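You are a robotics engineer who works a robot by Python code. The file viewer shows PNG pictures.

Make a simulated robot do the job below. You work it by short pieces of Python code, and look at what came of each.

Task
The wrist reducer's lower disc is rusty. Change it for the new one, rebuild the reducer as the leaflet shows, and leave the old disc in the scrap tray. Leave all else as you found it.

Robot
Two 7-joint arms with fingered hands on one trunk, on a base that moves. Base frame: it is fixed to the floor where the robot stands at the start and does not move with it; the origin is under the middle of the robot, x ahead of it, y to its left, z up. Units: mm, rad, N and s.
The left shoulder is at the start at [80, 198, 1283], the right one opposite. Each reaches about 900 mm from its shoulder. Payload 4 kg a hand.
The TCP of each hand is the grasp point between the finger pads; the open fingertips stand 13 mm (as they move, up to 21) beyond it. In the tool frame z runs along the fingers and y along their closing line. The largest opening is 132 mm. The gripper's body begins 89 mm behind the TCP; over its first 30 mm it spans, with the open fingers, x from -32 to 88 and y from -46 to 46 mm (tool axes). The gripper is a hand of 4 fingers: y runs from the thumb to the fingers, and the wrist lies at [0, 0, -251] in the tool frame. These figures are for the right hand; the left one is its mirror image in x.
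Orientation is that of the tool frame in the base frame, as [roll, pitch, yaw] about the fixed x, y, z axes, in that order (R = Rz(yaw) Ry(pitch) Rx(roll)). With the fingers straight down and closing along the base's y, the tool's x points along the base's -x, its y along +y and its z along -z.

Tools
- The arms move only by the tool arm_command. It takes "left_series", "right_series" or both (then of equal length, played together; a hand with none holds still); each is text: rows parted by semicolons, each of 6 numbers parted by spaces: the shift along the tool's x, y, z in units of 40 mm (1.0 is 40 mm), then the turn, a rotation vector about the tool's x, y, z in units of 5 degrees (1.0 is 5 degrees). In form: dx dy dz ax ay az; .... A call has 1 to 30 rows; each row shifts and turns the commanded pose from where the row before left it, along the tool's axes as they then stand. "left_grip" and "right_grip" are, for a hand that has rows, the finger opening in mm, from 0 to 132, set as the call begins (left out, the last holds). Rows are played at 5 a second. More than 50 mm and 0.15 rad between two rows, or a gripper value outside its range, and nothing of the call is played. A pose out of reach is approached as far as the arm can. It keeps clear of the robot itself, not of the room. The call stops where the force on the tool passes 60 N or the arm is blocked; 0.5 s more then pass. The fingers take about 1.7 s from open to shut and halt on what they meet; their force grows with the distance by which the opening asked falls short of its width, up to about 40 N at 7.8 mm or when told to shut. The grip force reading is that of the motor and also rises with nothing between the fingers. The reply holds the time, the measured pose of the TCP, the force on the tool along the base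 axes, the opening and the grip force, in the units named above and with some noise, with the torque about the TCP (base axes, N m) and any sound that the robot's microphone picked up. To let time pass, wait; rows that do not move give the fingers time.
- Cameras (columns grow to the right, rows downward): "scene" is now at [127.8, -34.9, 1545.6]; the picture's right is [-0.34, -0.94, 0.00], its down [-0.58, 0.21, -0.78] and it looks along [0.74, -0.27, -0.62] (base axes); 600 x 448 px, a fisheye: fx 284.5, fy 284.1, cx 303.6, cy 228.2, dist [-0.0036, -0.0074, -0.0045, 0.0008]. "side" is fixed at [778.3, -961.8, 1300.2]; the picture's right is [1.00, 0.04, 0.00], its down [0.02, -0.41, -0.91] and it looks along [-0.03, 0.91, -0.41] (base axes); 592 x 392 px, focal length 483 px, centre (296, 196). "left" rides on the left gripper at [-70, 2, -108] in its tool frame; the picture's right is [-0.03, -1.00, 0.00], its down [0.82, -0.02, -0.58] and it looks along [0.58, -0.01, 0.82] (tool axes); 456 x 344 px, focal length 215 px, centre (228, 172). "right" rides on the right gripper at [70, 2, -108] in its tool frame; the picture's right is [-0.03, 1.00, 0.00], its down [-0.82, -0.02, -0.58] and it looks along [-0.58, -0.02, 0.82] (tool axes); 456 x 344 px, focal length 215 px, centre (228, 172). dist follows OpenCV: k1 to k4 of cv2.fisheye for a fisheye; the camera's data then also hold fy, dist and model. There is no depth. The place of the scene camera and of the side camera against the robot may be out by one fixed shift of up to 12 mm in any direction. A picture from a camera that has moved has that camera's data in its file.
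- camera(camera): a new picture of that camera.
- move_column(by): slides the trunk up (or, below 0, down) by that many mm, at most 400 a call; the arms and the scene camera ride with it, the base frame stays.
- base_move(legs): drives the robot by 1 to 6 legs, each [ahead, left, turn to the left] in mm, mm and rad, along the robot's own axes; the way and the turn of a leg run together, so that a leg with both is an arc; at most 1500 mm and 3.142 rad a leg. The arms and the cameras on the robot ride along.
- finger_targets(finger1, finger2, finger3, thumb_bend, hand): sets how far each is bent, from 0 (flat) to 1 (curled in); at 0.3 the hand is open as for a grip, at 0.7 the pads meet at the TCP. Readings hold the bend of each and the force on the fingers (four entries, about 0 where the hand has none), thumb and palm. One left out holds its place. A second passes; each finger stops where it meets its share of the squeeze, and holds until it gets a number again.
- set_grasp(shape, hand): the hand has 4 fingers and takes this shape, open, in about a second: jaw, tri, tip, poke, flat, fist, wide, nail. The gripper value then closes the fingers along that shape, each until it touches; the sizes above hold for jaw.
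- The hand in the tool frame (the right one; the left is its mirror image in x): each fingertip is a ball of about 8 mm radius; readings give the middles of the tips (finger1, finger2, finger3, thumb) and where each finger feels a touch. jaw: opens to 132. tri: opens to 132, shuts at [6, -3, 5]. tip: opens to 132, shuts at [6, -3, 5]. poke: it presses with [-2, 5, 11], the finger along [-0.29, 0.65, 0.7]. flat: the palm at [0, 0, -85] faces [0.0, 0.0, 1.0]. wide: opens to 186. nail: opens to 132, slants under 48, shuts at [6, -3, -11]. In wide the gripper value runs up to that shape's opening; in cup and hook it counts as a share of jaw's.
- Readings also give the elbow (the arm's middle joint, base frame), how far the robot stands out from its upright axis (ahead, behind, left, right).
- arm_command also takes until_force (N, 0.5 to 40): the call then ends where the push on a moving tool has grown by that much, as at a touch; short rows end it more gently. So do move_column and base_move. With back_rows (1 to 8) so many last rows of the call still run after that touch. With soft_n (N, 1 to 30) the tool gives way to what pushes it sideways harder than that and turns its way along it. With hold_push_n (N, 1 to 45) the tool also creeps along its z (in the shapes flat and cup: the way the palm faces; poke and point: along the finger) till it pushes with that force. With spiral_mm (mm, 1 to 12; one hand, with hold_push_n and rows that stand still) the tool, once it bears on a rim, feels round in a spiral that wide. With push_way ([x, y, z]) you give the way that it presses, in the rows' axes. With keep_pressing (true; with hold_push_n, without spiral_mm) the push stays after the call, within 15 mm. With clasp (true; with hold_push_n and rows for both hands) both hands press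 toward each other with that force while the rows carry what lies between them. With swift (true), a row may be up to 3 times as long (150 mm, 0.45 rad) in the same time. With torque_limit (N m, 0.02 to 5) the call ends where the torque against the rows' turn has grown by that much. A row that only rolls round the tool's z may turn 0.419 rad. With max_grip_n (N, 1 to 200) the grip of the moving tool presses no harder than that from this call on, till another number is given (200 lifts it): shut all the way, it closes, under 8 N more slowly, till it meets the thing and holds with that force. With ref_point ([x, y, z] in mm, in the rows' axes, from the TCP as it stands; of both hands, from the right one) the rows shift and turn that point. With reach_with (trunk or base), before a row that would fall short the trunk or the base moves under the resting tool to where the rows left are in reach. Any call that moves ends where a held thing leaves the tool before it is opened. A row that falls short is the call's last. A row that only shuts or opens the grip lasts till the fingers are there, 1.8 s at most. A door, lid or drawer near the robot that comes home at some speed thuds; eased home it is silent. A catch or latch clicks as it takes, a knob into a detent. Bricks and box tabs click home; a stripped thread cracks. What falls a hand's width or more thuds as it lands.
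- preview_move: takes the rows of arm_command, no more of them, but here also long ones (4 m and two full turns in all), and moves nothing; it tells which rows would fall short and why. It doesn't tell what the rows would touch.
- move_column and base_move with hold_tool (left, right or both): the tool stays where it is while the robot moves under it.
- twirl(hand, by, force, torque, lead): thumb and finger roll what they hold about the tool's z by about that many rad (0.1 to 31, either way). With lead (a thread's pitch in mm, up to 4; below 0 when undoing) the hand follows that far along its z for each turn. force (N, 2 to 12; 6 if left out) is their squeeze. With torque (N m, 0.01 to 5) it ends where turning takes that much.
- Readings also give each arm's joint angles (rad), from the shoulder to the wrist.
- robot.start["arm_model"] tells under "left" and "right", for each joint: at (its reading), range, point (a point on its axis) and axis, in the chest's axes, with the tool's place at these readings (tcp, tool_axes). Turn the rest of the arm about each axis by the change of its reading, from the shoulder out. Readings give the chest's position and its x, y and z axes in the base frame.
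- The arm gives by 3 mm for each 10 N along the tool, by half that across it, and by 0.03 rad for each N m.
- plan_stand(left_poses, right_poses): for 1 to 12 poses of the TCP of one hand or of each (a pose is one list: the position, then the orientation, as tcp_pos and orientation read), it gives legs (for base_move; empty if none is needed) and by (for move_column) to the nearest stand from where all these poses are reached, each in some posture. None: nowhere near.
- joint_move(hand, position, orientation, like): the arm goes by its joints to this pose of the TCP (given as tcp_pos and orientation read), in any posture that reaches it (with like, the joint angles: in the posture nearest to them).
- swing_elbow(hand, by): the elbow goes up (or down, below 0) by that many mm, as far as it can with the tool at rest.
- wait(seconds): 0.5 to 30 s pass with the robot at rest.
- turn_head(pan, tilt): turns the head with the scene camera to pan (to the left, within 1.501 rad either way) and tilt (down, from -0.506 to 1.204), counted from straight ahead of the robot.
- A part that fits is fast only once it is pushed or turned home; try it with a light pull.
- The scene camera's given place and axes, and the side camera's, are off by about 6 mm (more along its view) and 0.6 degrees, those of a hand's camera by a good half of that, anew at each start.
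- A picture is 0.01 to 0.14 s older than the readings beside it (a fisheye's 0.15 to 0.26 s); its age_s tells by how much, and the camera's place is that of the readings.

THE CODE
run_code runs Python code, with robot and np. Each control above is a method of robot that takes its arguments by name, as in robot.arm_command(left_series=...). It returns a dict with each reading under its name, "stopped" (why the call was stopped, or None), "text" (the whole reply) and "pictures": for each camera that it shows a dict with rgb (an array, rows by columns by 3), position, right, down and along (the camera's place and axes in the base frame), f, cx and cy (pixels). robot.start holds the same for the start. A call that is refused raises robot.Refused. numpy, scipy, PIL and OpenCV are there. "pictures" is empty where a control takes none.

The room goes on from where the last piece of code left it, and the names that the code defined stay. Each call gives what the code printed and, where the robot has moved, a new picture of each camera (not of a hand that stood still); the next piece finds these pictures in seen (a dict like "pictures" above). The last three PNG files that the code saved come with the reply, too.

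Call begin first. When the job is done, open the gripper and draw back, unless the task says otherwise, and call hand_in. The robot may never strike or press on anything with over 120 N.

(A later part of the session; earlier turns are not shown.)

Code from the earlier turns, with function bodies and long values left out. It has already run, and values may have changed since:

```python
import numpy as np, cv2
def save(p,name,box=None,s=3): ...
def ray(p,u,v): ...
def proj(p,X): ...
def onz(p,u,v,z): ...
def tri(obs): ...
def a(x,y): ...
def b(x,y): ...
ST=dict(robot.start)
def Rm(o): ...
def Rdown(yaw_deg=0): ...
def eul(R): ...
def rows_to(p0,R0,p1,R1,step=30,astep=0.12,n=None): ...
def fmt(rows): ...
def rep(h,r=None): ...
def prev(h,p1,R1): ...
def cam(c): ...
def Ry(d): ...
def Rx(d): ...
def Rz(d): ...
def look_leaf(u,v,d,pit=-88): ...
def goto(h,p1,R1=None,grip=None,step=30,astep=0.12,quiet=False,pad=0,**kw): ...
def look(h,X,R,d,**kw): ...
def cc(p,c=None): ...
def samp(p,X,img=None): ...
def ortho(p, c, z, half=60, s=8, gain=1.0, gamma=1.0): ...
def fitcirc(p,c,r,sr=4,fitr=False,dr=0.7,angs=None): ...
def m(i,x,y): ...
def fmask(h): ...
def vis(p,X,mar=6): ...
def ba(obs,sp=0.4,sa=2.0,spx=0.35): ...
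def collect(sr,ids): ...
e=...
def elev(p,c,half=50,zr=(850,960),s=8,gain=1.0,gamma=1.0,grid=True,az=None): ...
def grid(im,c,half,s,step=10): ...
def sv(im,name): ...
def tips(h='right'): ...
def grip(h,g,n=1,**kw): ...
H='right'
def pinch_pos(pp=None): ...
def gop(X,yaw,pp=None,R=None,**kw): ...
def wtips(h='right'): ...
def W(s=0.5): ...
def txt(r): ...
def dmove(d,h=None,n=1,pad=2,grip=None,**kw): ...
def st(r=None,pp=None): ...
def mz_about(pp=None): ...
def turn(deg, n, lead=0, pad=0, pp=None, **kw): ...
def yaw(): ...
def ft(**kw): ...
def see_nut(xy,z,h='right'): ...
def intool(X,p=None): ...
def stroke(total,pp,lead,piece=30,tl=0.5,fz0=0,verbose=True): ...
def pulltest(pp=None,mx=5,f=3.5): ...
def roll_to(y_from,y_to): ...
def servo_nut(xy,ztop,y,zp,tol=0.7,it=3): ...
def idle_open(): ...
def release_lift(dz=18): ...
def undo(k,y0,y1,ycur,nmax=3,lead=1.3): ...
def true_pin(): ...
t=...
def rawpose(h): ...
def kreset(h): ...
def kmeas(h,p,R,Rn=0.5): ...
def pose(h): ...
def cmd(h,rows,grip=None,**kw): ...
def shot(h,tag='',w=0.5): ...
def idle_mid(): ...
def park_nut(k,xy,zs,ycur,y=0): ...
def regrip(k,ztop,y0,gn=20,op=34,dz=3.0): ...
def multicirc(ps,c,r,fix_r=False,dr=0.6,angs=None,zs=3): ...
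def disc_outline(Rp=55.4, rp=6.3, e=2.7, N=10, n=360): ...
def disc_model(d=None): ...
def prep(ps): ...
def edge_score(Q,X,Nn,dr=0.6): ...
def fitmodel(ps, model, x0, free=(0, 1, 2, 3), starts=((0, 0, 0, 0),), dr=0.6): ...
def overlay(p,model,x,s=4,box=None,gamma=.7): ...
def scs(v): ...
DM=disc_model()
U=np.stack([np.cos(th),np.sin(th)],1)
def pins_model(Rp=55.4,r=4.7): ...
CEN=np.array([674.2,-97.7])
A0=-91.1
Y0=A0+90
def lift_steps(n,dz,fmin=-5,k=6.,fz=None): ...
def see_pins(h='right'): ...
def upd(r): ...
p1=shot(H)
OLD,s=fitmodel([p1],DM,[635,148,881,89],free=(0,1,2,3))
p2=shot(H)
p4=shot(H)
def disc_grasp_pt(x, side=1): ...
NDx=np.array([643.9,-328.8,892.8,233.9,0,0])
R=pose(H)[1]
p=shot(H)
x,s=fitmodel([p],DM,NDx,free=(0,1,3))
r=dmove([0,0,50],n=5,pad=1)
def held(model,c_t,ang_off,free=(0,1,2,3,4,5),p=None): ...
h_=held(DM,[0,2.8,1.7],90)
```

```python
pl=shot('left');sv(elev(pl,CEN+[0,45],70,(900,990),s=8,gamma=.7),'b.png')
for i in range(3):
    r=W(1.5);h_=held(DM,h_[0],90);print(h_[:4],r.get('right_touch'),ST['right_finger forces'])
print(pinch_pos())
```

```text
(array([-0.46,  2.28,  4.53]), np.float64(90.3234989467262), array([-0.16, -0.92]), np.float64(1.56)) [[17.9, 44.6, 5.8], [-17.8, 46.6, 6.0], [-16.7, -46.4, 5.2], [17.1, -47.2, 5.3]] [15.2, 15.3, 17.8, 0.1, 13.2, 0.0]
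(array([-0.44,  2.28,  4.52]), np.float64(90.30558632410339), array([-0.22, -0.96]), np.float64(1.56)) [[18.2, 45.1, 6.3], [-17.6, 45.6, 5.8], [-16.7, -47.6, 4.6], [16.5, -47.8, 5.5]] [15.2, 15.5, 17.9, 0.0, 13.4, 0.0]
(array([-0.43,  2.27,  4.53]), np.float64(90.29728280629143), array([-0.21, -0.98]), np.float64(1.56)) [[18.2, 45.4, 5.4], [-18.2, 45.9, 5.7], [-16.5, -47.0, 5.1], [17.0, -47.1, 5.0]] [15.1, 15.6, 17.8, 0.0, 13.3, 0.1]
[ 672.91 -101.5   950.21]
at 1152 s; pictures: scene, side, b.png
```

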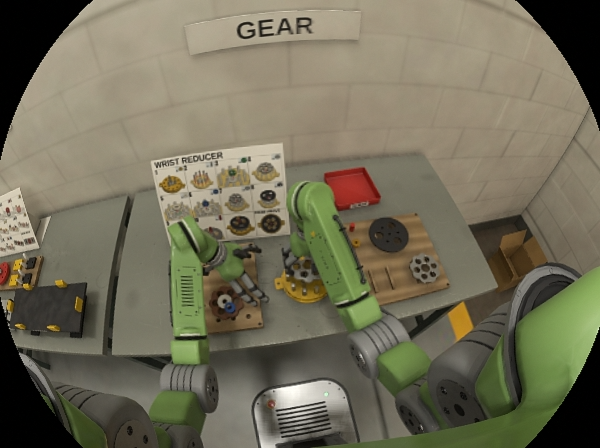

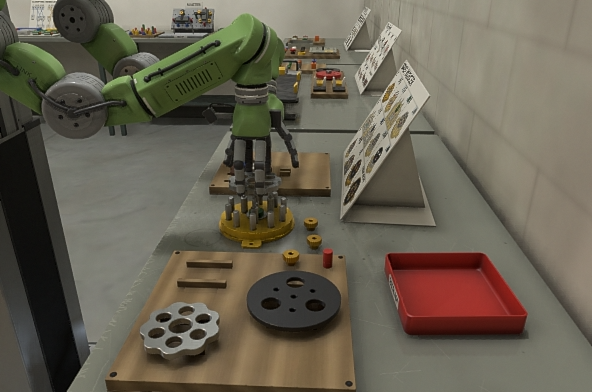

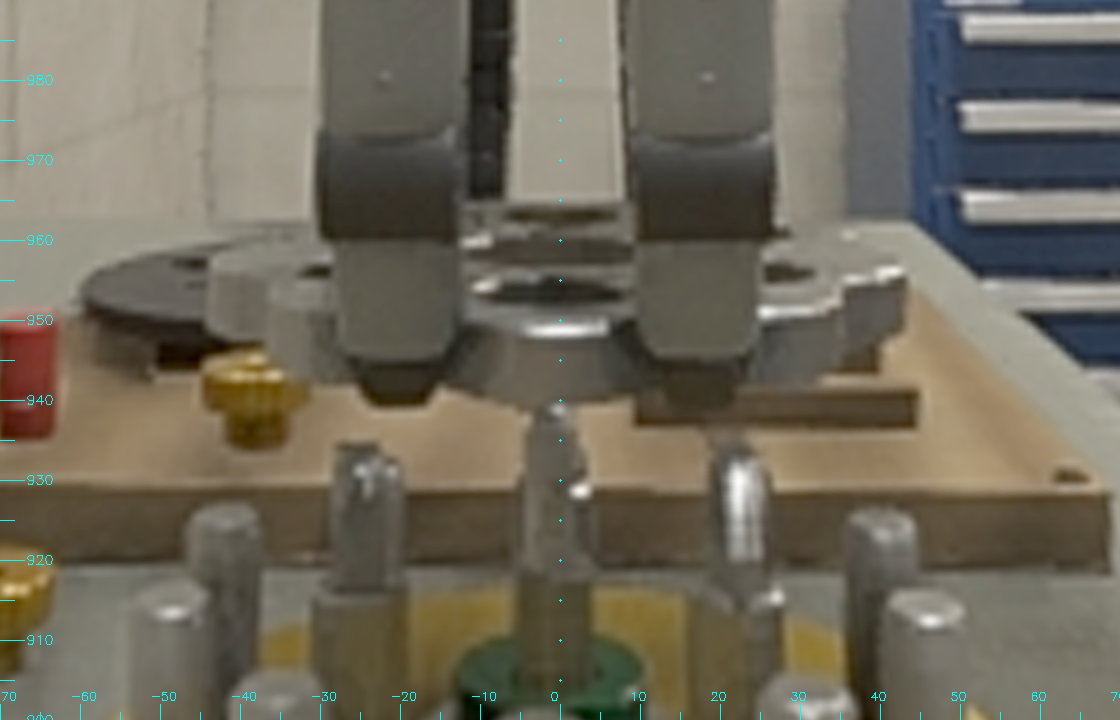

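```python
from matplotlib.path import Path
def in_disc(xy,x):
    q=(xy-x[:2])@Rz(x[3])[:2,:2]
    ins=Path(DM[0][:216]*1.02).contains_points(q)
    ins&=np.linalg.norm(q,axis=1)>14.5
    for k in range(6): ins&=np.linalg.norm(q-31*np.array([np.cos(k*np.pi/3),np.sin(k*np.pi/3)]),axis=1)>9.6
    return ins
def base_model():
    Ps=[];Ns=[]
    for k in range(10):
        c=55.1*np.array([np.cos(k*np.pi/5),np.sin(k*np.pi/5)]);Ps.append(np.c_[U*4.7+c,np.zeros(24)]);Ns.append(U)
    for k in range(3):
        c=31*np.array([np.cos(k*2*np.pi/3),np.sin(k*2*np.pi/3)]);Ps.append(np.c_[U*3.25+c,np.full(24,927-905.2)]);Ns.append(U)
    Ps.append(np.c_[U*3.25,np.full(24,927-905.2)]);Ns.append(U)
    return np.vstack(Ps),np.vstack(Ns)
BM=base_model()
def see_base(p,xd=None,skip_fingers=True):
    q=cc(p);X=np.r_[CEN,905.2]+BM[0]@Rz(A0).T;o=q['position'];ok=np.ones(len(X),bool)
    if xd is not None:
        for z in (xd[2],xd[2]-5,xd[2]-10):
            t=(z-o[2])/(X[:,2]-o[2]);Y=o+(X-o)*t[:,None];ok&=~(in_disc(Y[:,:2],xd)&(t<1))
    if skip_fingers:
        Xt=(X-p['tcp'])@p['R'];ok&=~((np.abs(Xt[:,1])>40)&(Xt[:,0]<25))
    M=(BM[0][ok],BM[1][ok]);x,s=fitmodel([p],M,[*CEN,905.2,A0],free=(0,1,3),starts=((0,0,0,0),(1,0,0,0),(-1,0,0,0),(0,1,0,0),(0,-1,0,0)))
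    return x,s,M
def align_disc(ct,lobe_off,sgn):
    p=shot(H);ht=held(DM,ct,lobe_off,p=p);xd=ht[4];xb,s,M=see_base(p,xd)
    tgt=xb[:2]+sgn*2.7*np.array([np.cos(np.radians(xb[3])),np.sin(np.radians(xb[3]))])
    da=((xb[3]+(180 if sgn>0 else 0))-xd[3]+180)%360-180
    print('disc',xd,ht[3],'base',xb[:4],s,len(M[0]),'err',tgt-xd[:2],round(da,2))
    return tgt-xd[:2],da,xd,xb,M,p
def nudge(e,da,dz=0,c=None,**kw):
    t,R=pose(H);c=t if c is None else np.r_[c[:2],t[2]]
    return goto(H,c+Rz(da)@(t-c)+np.r_[e,dz],Rz(da)@R,quiet=True,pad=2,**kw)
CT=h_[0].copy()
t,R=pose(H);cur=t+R@CT
nudge(np.array([674.2,-100.4])-cur[:2],88.9-(yaw()+h_[1]),-9)
e,da,xd,xb,M,p=align_disc(CT,90.2,1)
r=nudge(e,da,919.5-xd[2],c=xd,step=3,until_force=3);st(r)
e,da,xd,xb,M,p=align_disc(CT,90.2,1)
sv(overlay(p,M,xb,4,(78,20,378,260)),'a.png')
pl=shot('left');sv(elev(pl,CEN+[0,50],70,(870,950),s=8,gamma=.7),'b.png')
```

```text
Traceback (most recent call last):
  File "code80", line 1, in <module>
    from matplotlib.path import Path
ModuleNotFoundError: No module named 'matplotlib'
at 1152 s; pictures: none, as the robot has not moved
```

```python
_o=DM[0][:216];_a=np.arctan2(_o[:,1],_o[:,0]);_i=np.argsort(_a);_a=_a[_i];_r=np.linalg.norm(_o,axis=1)[_i]
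def in_disc(xy,x):
    q=(xy-x[:2])@Rz(x[3])[:2,:2];rr=np.linalg.norm(q,axis=1)
    ins=rr<np.interp(np.arctan2(q[:,1],q[:,0]),_a,_r)+1
    ins&=rr>14.5
    for k in range(6): ins&=np.linalg.norm(q-31*np.array([np.cos(k*np.pi/3),np.sin(k*np.pi/3)]),axis=1)>9.6
    return ins
def base_model():
    Ps=[];Ns=[]
    for k in range(10):
        c=55.1*np.array([np.cos(k*np.pi/5),np.sin(k*np.pi/5)]);Ps.append(np.c_[U*4.7+c,np.zeros(24)]);Ns.append(U)
    for k in range(3):
        c=31*np.array([np.cos(k*2*np.pi/3),np.sin(k*2*np.pi/3)]);Ps.append(np.c_[U*3.25+c,np.full(24,927-905.2)]);Ns.append(U)
    Ps.append(np.c_[U*3.25,np.full(24,927-905.2)]);Ns.append(U)
    return np.vstack(Ps),np.vstack(Ns)
BM=base_model()
def see_base(p,xd=None,skip_fingers=True):
    q=cc(p);X=np.r_[CEN,905.2]+BM[0]@Rz(A0).T;o=q['position'];ok=np.ones(len(X),bool)
    if xd is not None:
        for z in (xd[2],xd[2]-5,xd[2]-10):
            t=(z-o[2])/(X[:,2]-o[2]);Y=o+(X-o)*t[:,None];ok&=~(in_disc(Y[:,:2],xd)&(t<1))
    if skip_fingers:
        Xt=(X-p['tcp'])@p['R'];ok&=~((np.abs(Xt[:,1])>40)&(Xt[:,0]<25))
    M=(BM[0][ok],BM[1][ok]);x,s=fitmodel([p],M,[*CEN,905.2,A0],free=(0,1,3),starts=((0,0,0,0),(1,0,0,0),(-1,0,0,0),(0,1,0,0),(0,-1,0,0)))
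    return x,s,M
def align_disc(ct,lobe_off,sgn):
    p=shot(H);ht=held(DM,ct,lobe_off,p=p);xd=ht[4];xb,s,M=see_base(p,xd)
    tgt=xb[:2]+sgn*2.7*np.array([np.cos(np.radians(xb[3])),np.sin(np.radians(xb[3]))])
    da=((xb[3]+(180 if sgn>0 else 0))-xd[3]+180)%360-180
    print('disc',xd,ht[3],'base',xb[:4],s,len(M[0]),'err',tgt-xd[:2],round(da,2))
    return tgt-xd[:2],da,xd,xb,M,p
def nudge(e,da,dz=0,c=None,**kw):
    t,R=pose(H);c=t if c is None else np.r_[c[:2],t[2]]
    return goto(H,c+Rz(da)@(t-c)+np.r_[e,dz],Rz(da)@R,quiet=True,pad=2,**kw)
CT=h_[0].copy()
t,R=pose(H);cur=t+R@CT
nudge(np.array([674.2,-100.4])-cur[:2],88.9-(yaw()+h_[1]),-9)
e,da,xd,xb,M,p=align_disc(CT,90.2,1)
r=nudge(e,da,919.5-xd[2],c=xd,step=3,until_force=3);st(r)
e,da,xd,xb,M,p=align_disc(CT,90.2,1)
sv(overlay(p,M,xb,4,(78,20,378,260)),'a.png')
pl=shot('left');sv(elev(pl,CEN+[0,50],70,(870,950),s=8,gamma=.7),'b.png')
```

```text
disc [ 673.97 -100.81  941.14   88.91   -0.28   -1.  ] 1.59 base [673.56 -96.64 905.2  -90.56] 1.61 181 err [-0.44  1.47] 0.53
pin [ 673.97 -101.61  918.86] F [0.19, 0.34, -3.94] M [-0.01, 0.04, 0.0] w 85.4 ff [15.0, 15.9, 18.0, 0.1, 13.5, 0.0]  
disc [674.34 -99.55 920.26  89.59   0.35  -0.18] 1.67 base [671.69 -97.45 905.2  -91.16] 1.97 180 err [-2.7  -0.59] -0.75
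at 1158 s; pictures: scene, right, side, a.png, b.png
```

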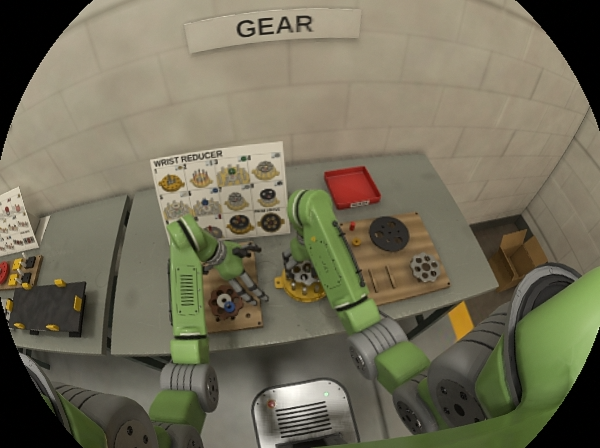

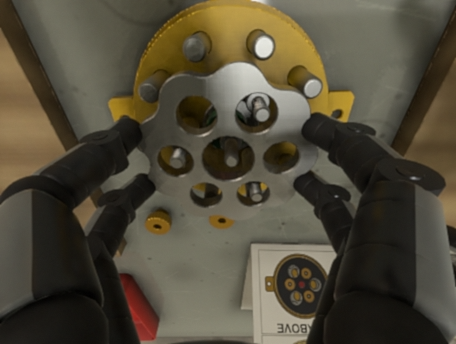

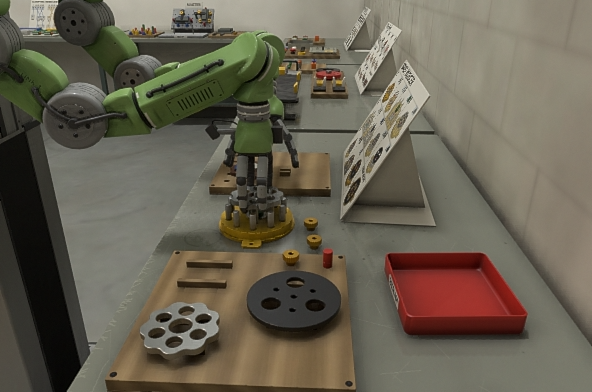

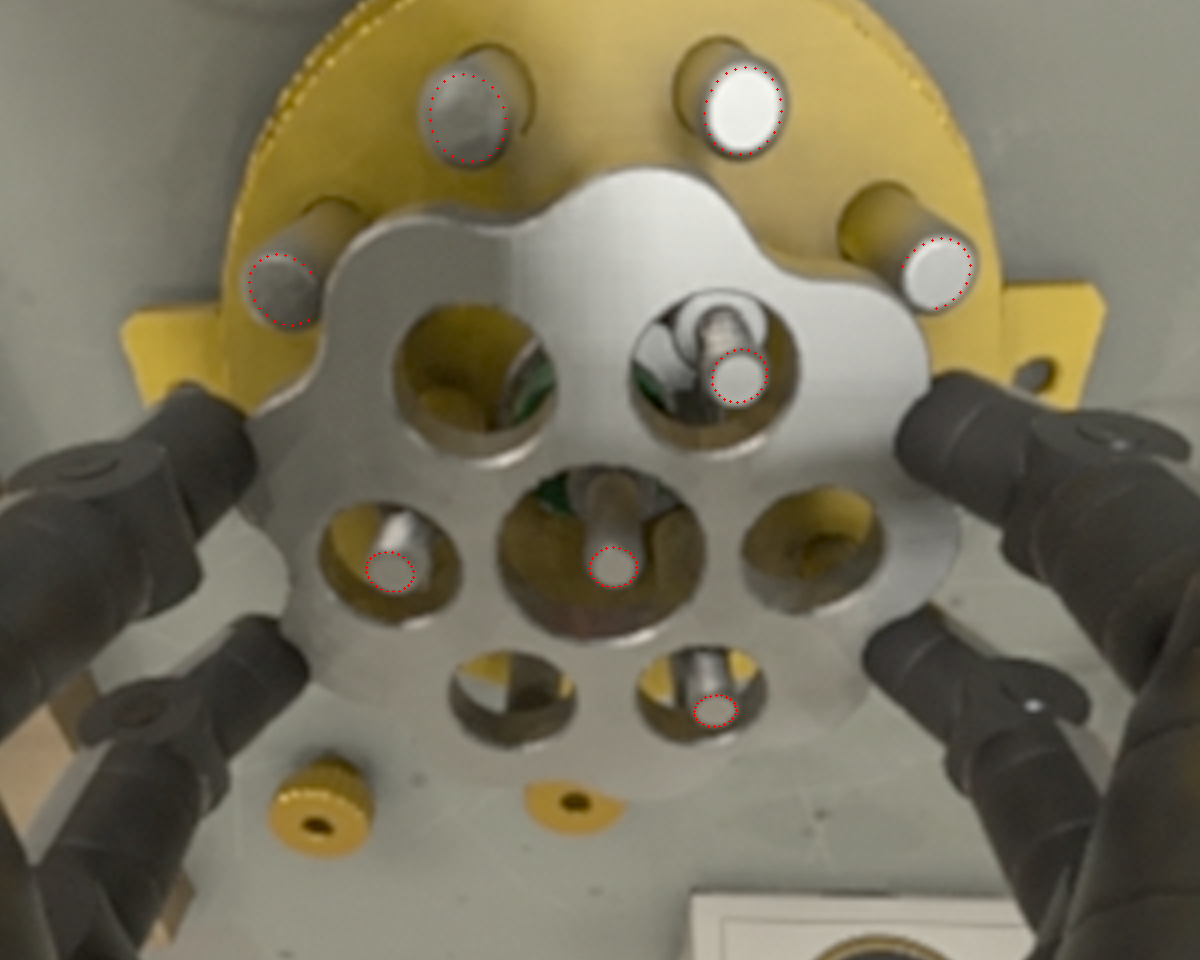

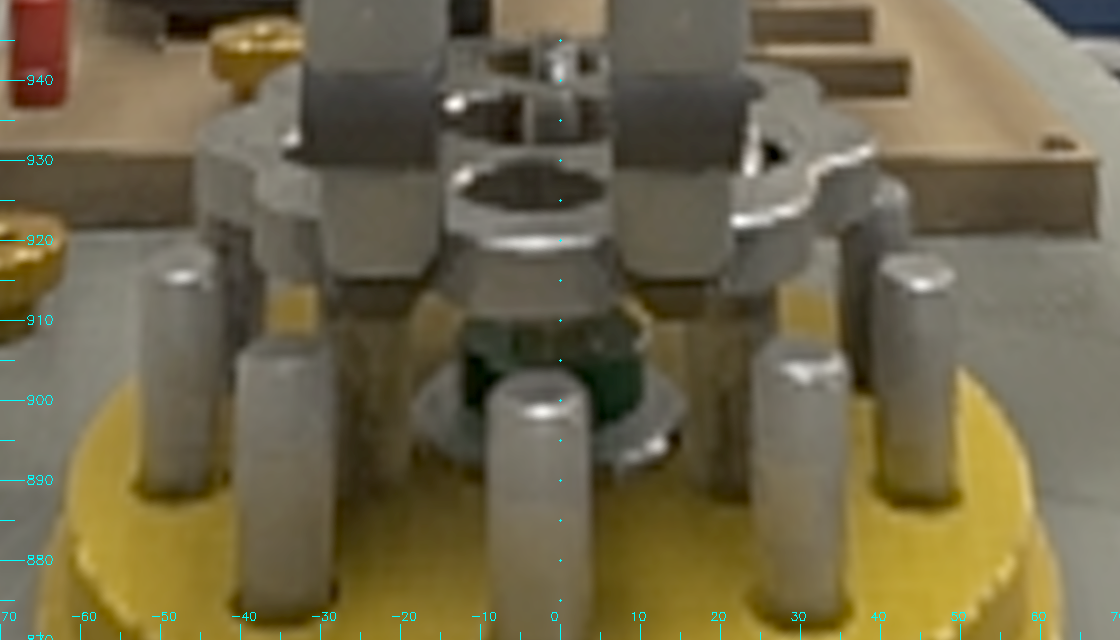

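```python
def leftcheck(xd,xb):
    pl=shot('left')
    # disc and base from the left picture: only sideways (x) offset is trusted
    M=(DM[0][np.abs((DM[0]@Rz(xd[3])[:2,:2].T)[:,0])>30],DM[1][np.abs((DM[0]@Rz(xd[3])[:2,:2].T)[:,0])>30])
    return pl
for i in range(2):
    r=nudge(e*0.85,da*0.7,0,c=xd)
    e,da,xd,xb,M,p=align_disc(CT,90.2,1)
    if np.linalg.norm(e)<0.5 and abs(da)<0.4:break
r=nudge(e*0.7,da*0.5,-2.5,c=xd,step=1,until_force=3);st(r)
e,da,xd,xb,M,p=align_disc(CT,90.2,1)
sv(overlay(p,M,xb,4,(78,20,378,260)),'a.png')
pl=shot('left');sv(elev(pl,CEN+[0,50],70,(870,950),s=8,gamma=.7),'b.png')
```

```text
disc [ 672.68 -100.27  920.05   89.06    0.44   -0.59] 1.66 base [672.51 -97.52 905.2  -91.11] 1.89 169 err [-0.22  0.05] -0.17
pin [ 672.61 -102.47  916.47] F [0.24, -0.28, -3.82] M [-0.06, 0.02, -0.04] w 85.4 ff [15.1, 15.8, 18.0, 0.1, 13.5, 0.0]  
disc [ 672.75 -100.33  917.65   89.06    0.24   -0.6 ] 1.66 base [672.64 -97.39 905.2  -91.33] 1.75 172 err [-0.17  0.24] -0.39
at 1162 s; pictures: scene, side, a.png, b.png
```

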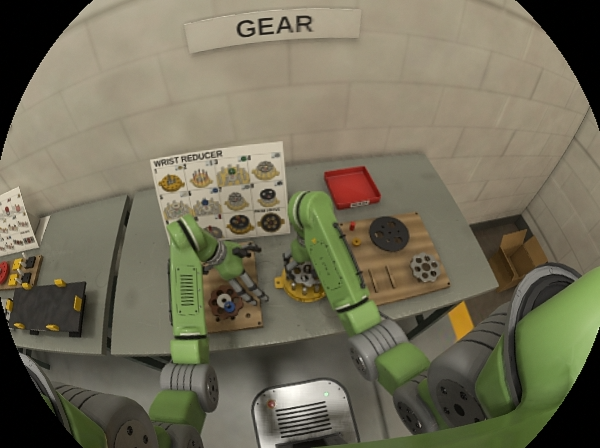

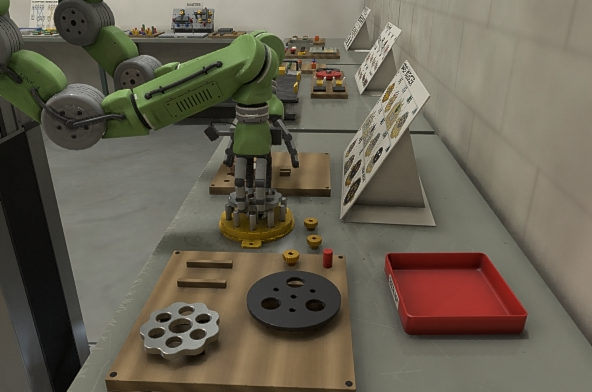

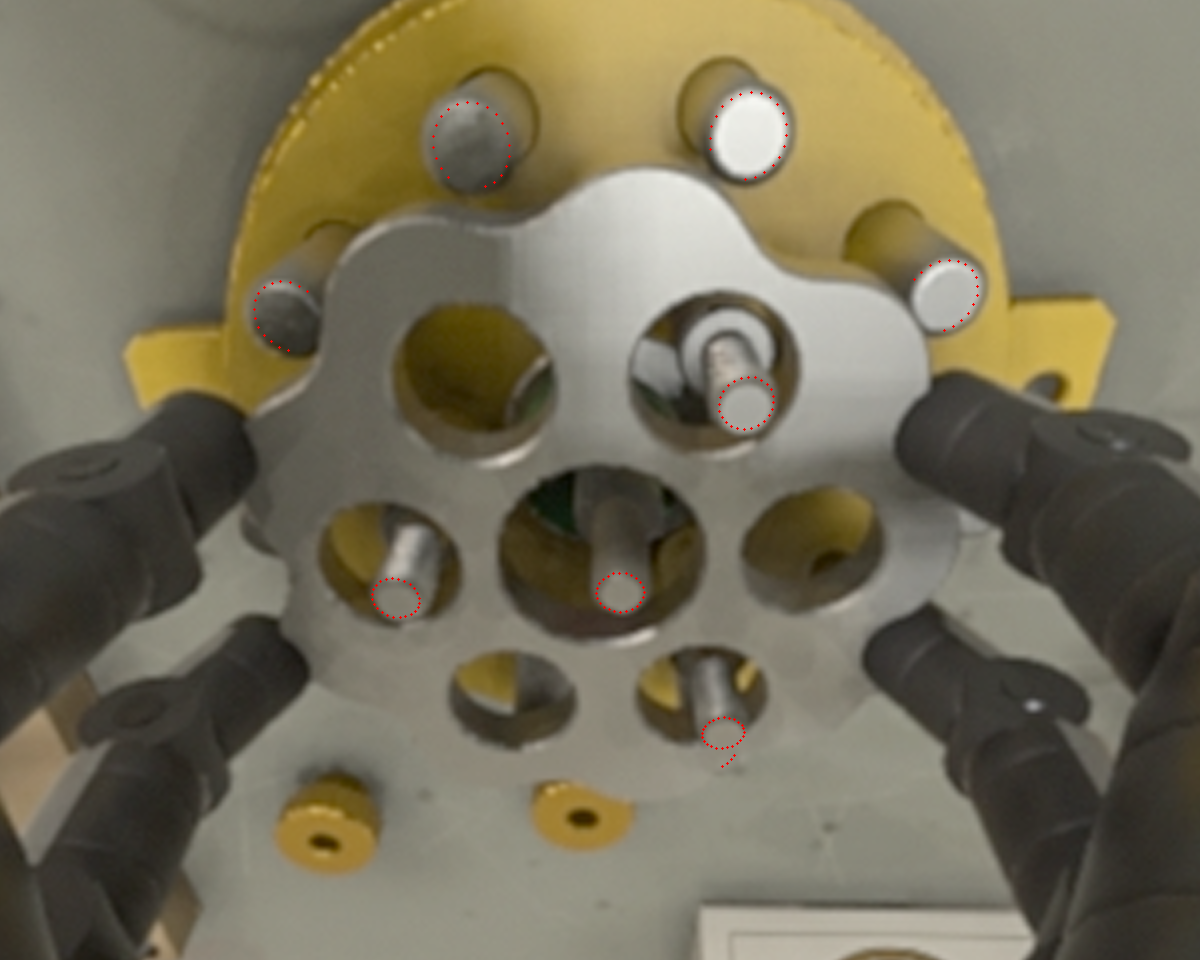

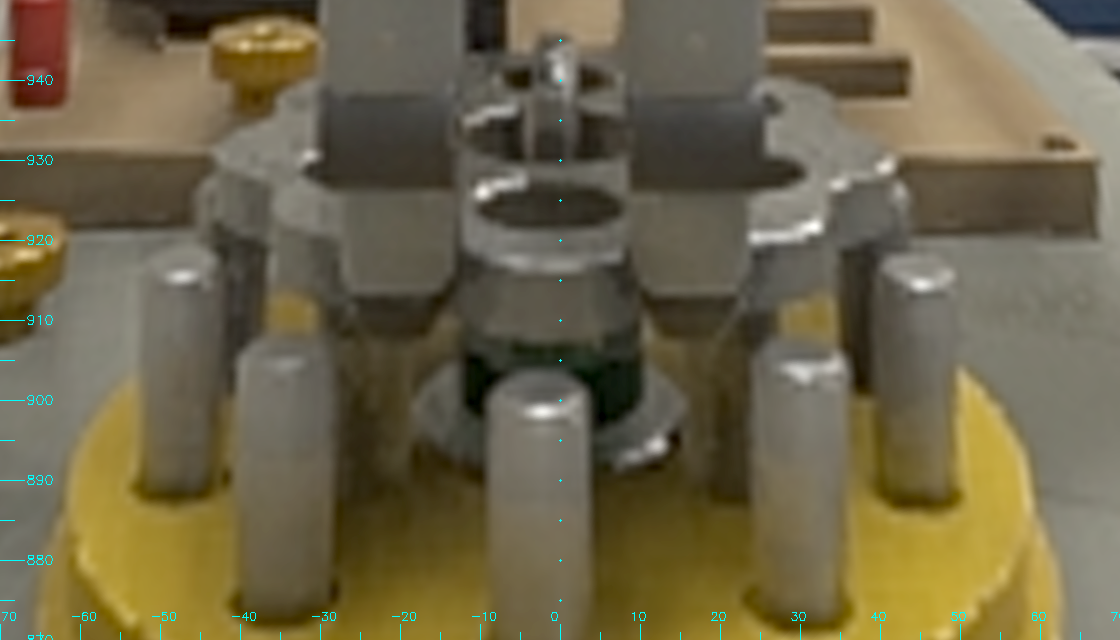

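```python
def down_steps(n,dz,fmax,k=6.,pr=True):
    for i in range(n):
        F=np.array(ST.get(H+'_mean force',ST[H+'_ft_force']));c_=np.clip(F[:2]/k,-0.5,0.5)*(np.abs(F[:2])>0.8)
        r=dmove([c_[0],c_[1],-dz],n=1,pad=2)
        if pr: st(r)
        if r['stopped'] or ST[H+'_mean force'][2]>fmax: break
    return r
nudge(e*0.5,da*0.6,0,c=xd)
r=down_steps(12,1.2,0.0)
e,da,xd,xb,M,p=align_disc(CT,90.2,1)
save(p,'a.png',(78,20,378,260),4)
pl=shot('left');sv(elev(pl,CEN+[0,50],70,(870,950),s=8,gamma=.7),'b.png')
```

```text
pin [ 672.51 -102.35  915.22] F [-0.06, 0.16, -3.8] M [-0.01, 0.01, 0.0] w 85.4 ff [15.0, 15.9, 18.0, 0.1, 13.5, 0.0]  
pin [ 672.51 -102.41  913.97] F [0.19, 0.01, -3.94] M [0.0, 0.0, 0.0] w 85.4 ff [15.0, 15.7, 18.0, 0.0, 13.5, 0.0]  
pin [ 672.56 -102.54  912.79] F [0.1, -0.27, -3.85] M [-0.01, 0.02, 0.01] w 85.4 ff [15.2, 15.7, 18.0, 0.0, 13.5, 0.1]  
pin [ 672.48 -102.77  911.33] F [-0.03, -0.17, -4.22] M [-0.05, -0.03, -0.01] w 85.4 ff [15.0, 15.8, 18.0, 0.0, 13.5, 0.0]  
pin [ 672.69 -102.77  910.24] F [0.39, -0.25, -3.91] M [-0.03, -0.01, 0.04] w 85.4 ff [15.1, 15.8, 18.0, 0.0, 13.5, 0.1]  
pin [ 672.83 -102.76  909.02] F [0.1, 0.73, -3.52] M [0.02, 0.04, 0.03] w 85.4 ff [15.3, 16.2, 17.9, 0.0, 13.3, 0.0]  
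pin [ 672.75 -102.88  907.83] F [0.2, 0.01, -3.81] M [0.03, -0.01, 0.02] w 85.4 ff [14.9, 15.8, 18.0, 0.1, 13.4, 0.0]  
pin [ 672.7  -102.86  906.72] F [0.08, -0.25, -3.84] M [-0.01, 0.01, 0.03] w 85.4 ff [15.0, 15.8, 17.9, 0.0, 13.5, 0.1]  
pin [ 672.87 -102.73  905.38] F [0.02, 0.03, -4.12] M [-0.04, 0.01, 0.03] w 85.4 ff [15.0, 15.8, 18.0, 0.0, 13.4, 0.0]  
pin [ 672.79 -102.71  904.23] F [0.38, 0.17, -3.87] M [0.02, -0.01, 0.03] w 85.4 ff [15.1, 15.7, 18.0, 0.0, 13.5, 0.0]  
pin [ 672.87 -102.8   903.01] F [0.11, -0.04, -3.46] M [-0.03, 0.01, -0.02] w 85.4 ff [15.1, 15.8, 18.0, 0.0, 13.5, 0.0]  
pin [ 672.77 -102.7   901.75] F [0.02, -0.21, -3.55] M [-0.02, 0.02, 0.04] w 85.4 ff [15.1, 15.8, 18.0, 0.0, 13.6, 0.0]  
disc [ 672.75 -100.5   903.12   88.9    -0.19   -0.5 ] 1.76 base [673.09 -96.99 905.2  -90.81] 1.44 253 err [0.31 0.81] 0.29
at 1177 s; pictures: scene, right, side, a.png, b.png
```

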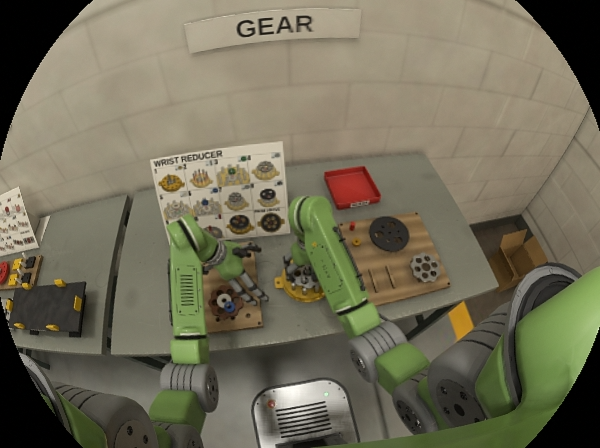

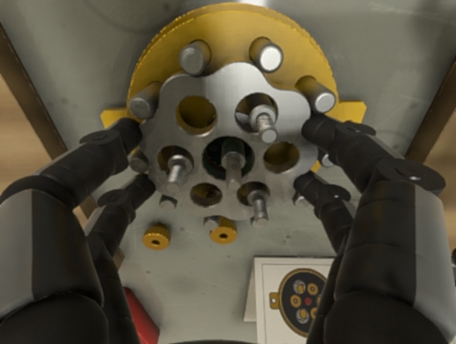

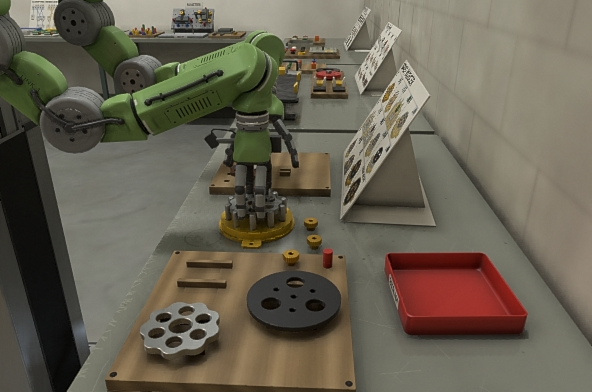

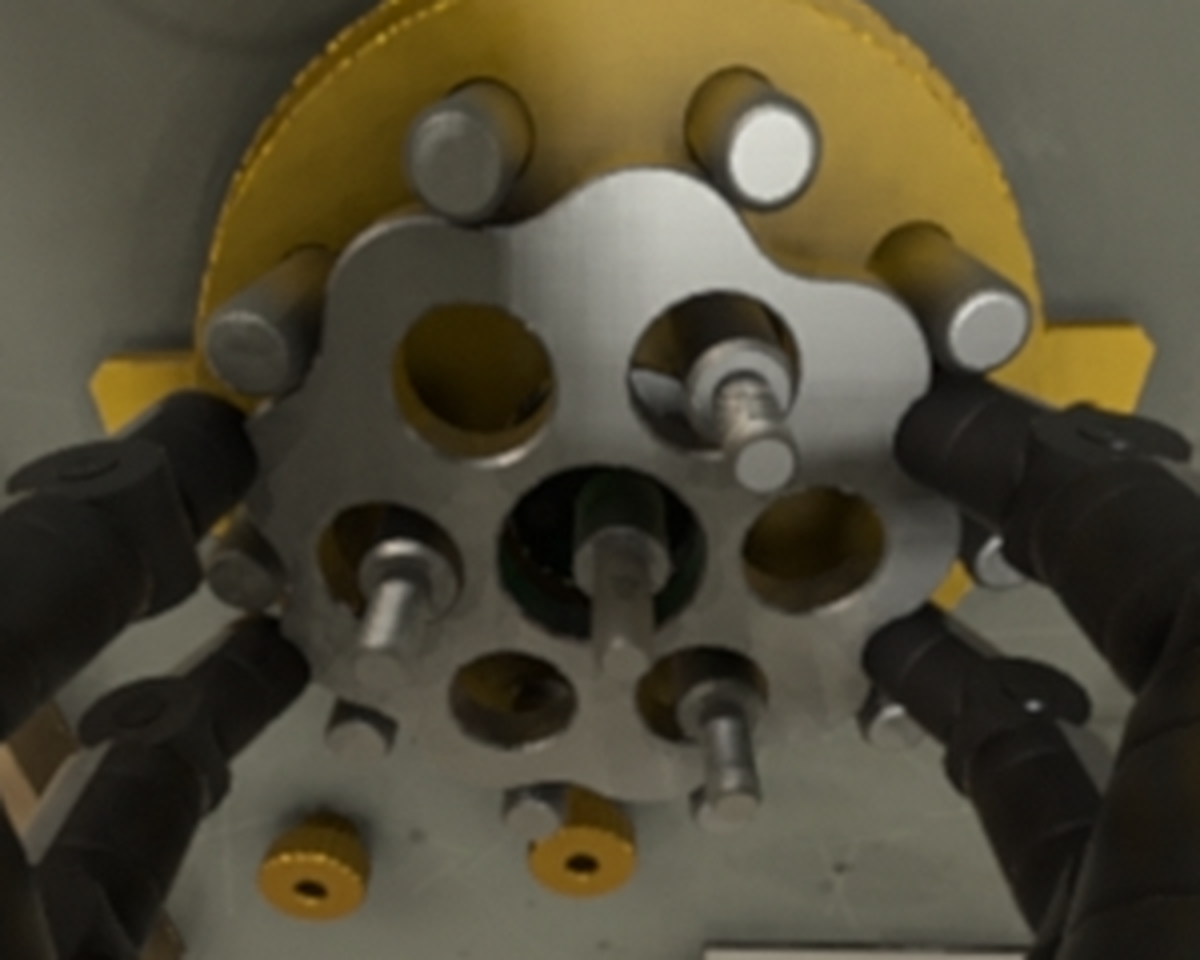

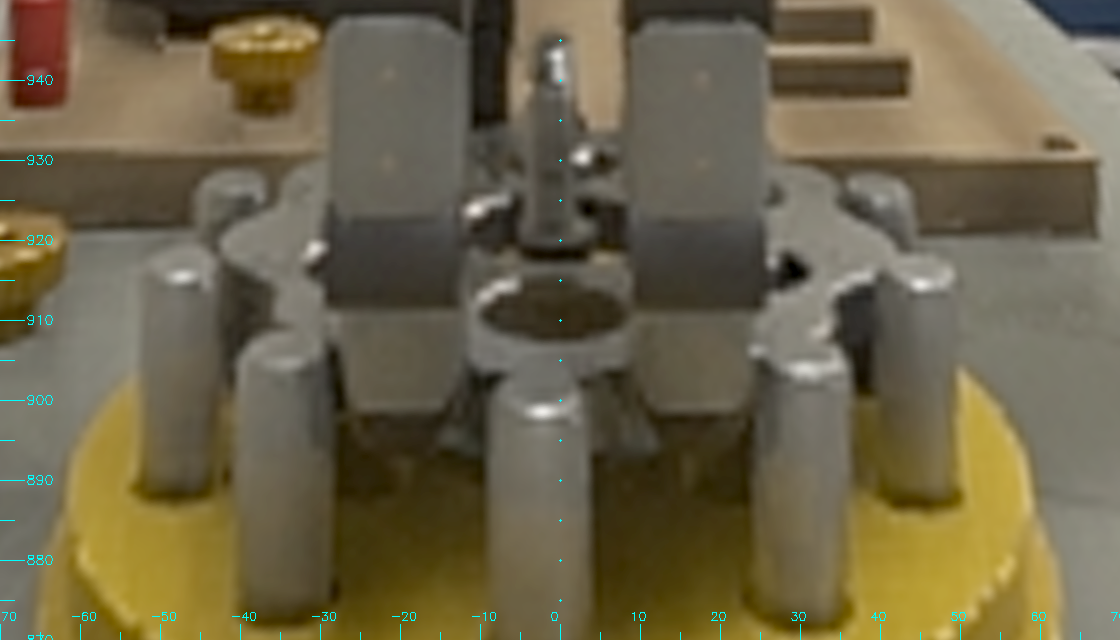

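```python
r=down_steps(18,1.2,1.0)
e,da,xd,xb,M,p=align_disc(CT,90.2,1)
save(p,'a.png',(78,20,378,260),4)
pl=shot('left');sv(elev(pl,CEN+[0,50],70,(860,940),s=8,gamma=.7),'b.png')
```

```text
pin [ 672.79 -102.75  900.71] F [0.04, 0.04, -4.12] M [0.02, 0.0, -0.02] w 85.4 ff [15.0, 15.8, 18.0, 0.0, 13.5, 0.0]  
pin [ 672.89 -102.69  899.51] F [0.25, 0.15, -3.76] M [0.01, -0.01, 0.01] w 85.4 ff [15.1, 15.9, 18.2, 0.1, 13.4, 0.0]  
pin [ 672.96 -102.75  898.32] F [0.14, -0.16, -3.28] M [0.0, -0.02, -0.02] w 85.4 ff [15.1, 15.9, 18.1, 0.0, 13.5, 0.0]  
pin [ 673.01 -102.72  897.26] F [-0.16, -0.08, -3.63] M [-0.04, 0.02, 0.02] w 85.4 ff [15.1, 16.1, 18.1, 0.0, 13.4, 0.0]  
pin [ 673.38 -102.66  896.02] F [0.56, 0.41, -3.83] M [-0.02, -0.03, 0.04] w 85.4 ff [15.1, 16.1, 18.2, 0.0, 13.5, 0.1]  
pin [ 673.27 -102.87  894.99] F [0.57, -0.1, -2.85] M [-0.04, -0.03, 0.0] w 85.4 ff [15.1, 16.0, 18.2, 0.1, 13.3, 0.0]  
pin [ 673.25 -102.85  894.18] F [1.84, -0.96, -1.82] M [0.01, -0.01, 0.01] w 85.4 ff [15.1, 16.0, 18.6, 0.0, 13.3, 0.1]  
pin [ 673.42 -102.43  893.01] F [0.68, -0.67, -3.58] M [-0.02, -0.02, 0.0] w 85.4 ff [15.1, 15.7, 18.5, 0.0, 13.5, 0.0]  
pin [ 673.37 -102.28  892.  ] F [2.01, -1.05, -3.08] M [-0.03, -0.01, 0.0] w 85.3 ff [14.8, 15.6, 18.9, 0.0, 13.4, 0.0]  
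pin [ 673.64 -102.43  890.57] F [1.16, -0.77, -3.27] M [-0.02, 0.03, 0.0] w 85.3 ff [15.3, 15.5, 18.6, 0.1, 13.4, 0.1]  
pin [ 673.57 -102.54  889.26] F [0.3, 0.13, -3.9] M [-0.01, -0.03, -0.01] w 85.3 ff [15.5, 15.5, 18.4, 0.0, 13.4, 0.1]  
pin [ 673.6  -102.56  888.01] F [0.16, -0.19, -3.86] M [0.0, -0.05, -0.01] w 85.3 ff [15.5, 15.4, 18.3, 0.0, 13.4, 0.1]  
pin [ 673.68 -102.74  886.72] F [-0.13, 0.13, -3.72] M [0.0, -0.01, 0.03] w 85.3 ff [15.5, 15.6, 18.3, 0.0, 13.3, 0.0]  
pin [ 673.69 -102.73  885.65] F [0.36, -0.11, -2.2] M [0.02, 0.0, 0.02] w 85.3 ff [15.3, 15.5, 18.4, 0.1, 13.5, 0.0]  
pin [ 673.69 -102.73  884.45] F [-0.47, -1.0, 0.64] M [0.03, 0.03, 0.0] w 85.0 ff [15.2, 15.7, 18.6, 0.1, 13.8, 0.1]  
pin [ 673.69 -102.89  883.25] F [1.74, 0.05, 3.07] M [0.03, 0.01, -0.01] w 85.0 ff [15.4, 16.1, 18.4, 0.1, 13.6, 0.0]  
disc [ 674.44 -101.13  885.8    89.06   -0.12   -0.65] 1.61 base [673.23 -98.07 905.2  -91.1 ] 1.42 255 err [-1.26  0.37] -0.17
at 1196 s; pictures: scene, right, side, a.png, b.png
```

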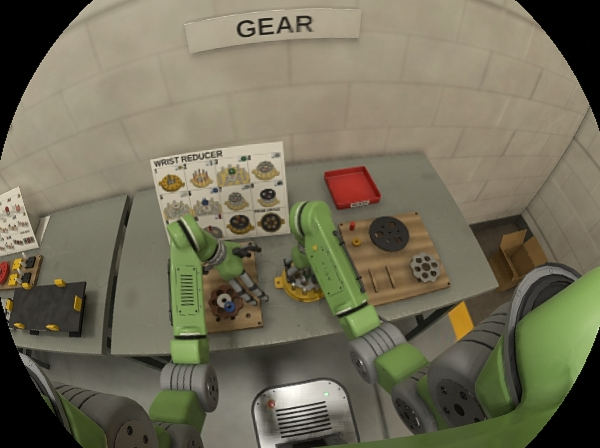

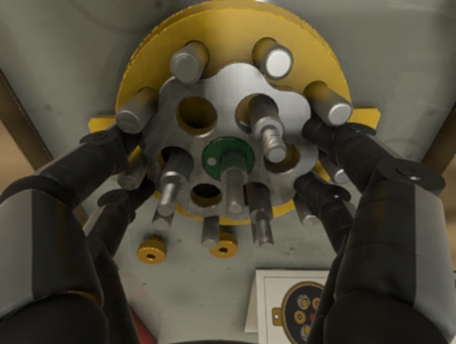

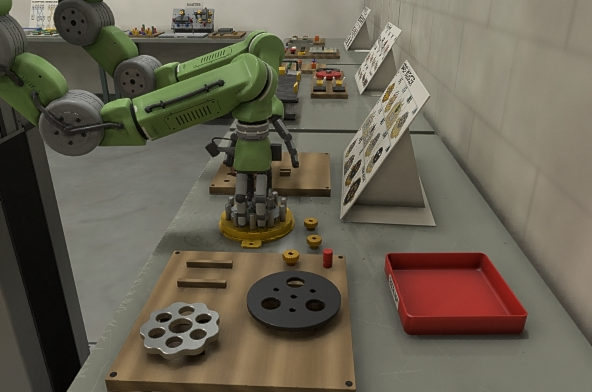

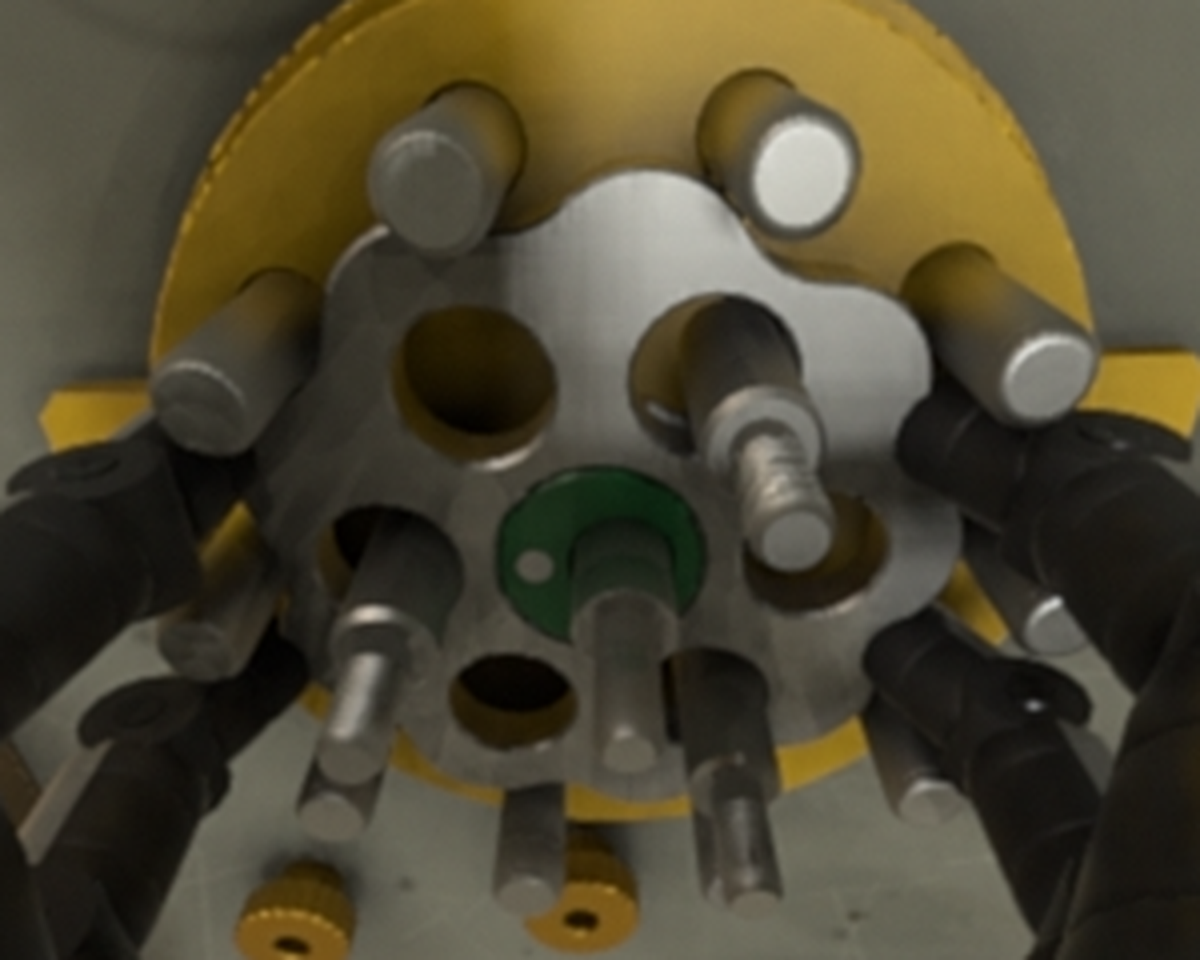

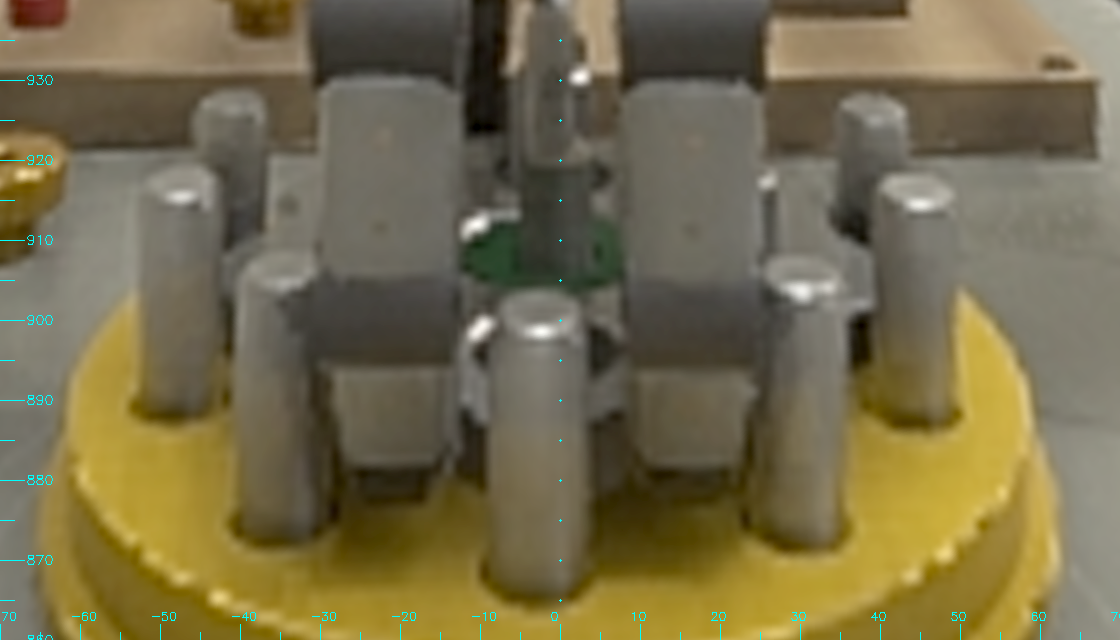

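```python
r=W();st(r);print(tips())
r=dmove([0,0,0.8]);st(r)
r=grip(H,101,n=8);st(r);print(tips())
for i in range(4):
    r=dmove([0,0,8],n=3,pad=1,until_force=5);st(r)
    if r['stopped']:break
r=dmove([0,0,40],n=3,pad=1);st(r)
p=shot(H);save(p,'a.png',s=2)
```

```text
pin [ 673.88 -103.63  884.52] F [1.87, 0.08, 2.45] M [0.02, -0.01, 0.05] w 85.0 ff [15.4, 16.1, 18.4, 0.0, 13.6, 0.1]  
[[ 18.3  48.8   6.1]
 [-17.9  49.5   6.4]
 [-19.  -52.2   4.9]
 [ 17.8 -51.3   5.7]]
pin [ 673.38 -102.97  885.38] F [2.56, 0.37, 1.44] M [0.07, -0.04, 0.02] w 85.0 ff [15.5, 16.3, 18.5, 0.1, 13.5, 0.1]  
pin [ 673.55 -102.85  885.77] F [0.17, 0.14, -0.16] M [0.01, -0.01, -0.01] w 102.7 ff [0.0, 0.1, 0.0, 0.1, 0.1, 0.0]  
[[ 18.4  58.8   6.3]
 [-18.2  59.1   6. ]
 [-18.5 -57.9   6.9]
 [ 17.9 -58.1   5. ]]
pin [ 673.57 -102.93  893.02] F [-0.5, -0.7, 0.0] M [0.0, 0.02, 0.0] w 102.7 ff [0.1, 0.0, 0.1, 0.0, 0.1, 0.0]  
pin [ 673.27 -102.82  900.46] F [0.3, 0.2, 0.0] M [-0.02, 0.03, 0.01] w 102.7 ff [0.1, 0.1, 0.0, 0.1, 0.1, 0.0]  
pin [ 673.14 -102.67  908.3 ] F [0.5, 0.0, 0.3] M [0.0, -0.01, -0.01] w 102.7 ff [0.0, 0.0, 0.0, 0.1, 0.0, 0.0]  
pin [ 673.34 -103.11  916.38] F [-0.7, 0.1, 0.1] M [-0.02, 0.02, 0.0] w 102.7 ff [0.0, 0.0, 0.1, 0.0, 0.0, 0.1]  
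pin [ 673.19 -103.04  956.39] F [-0.5, 0.3, 0.2] M [0.0, 0.0, -0.02] w 102.7 ff [0.1, 0.1, 0.1, 0.0, 0.1, 0.1]
at 1206 s; pictures: scene, right, side, a.png
```

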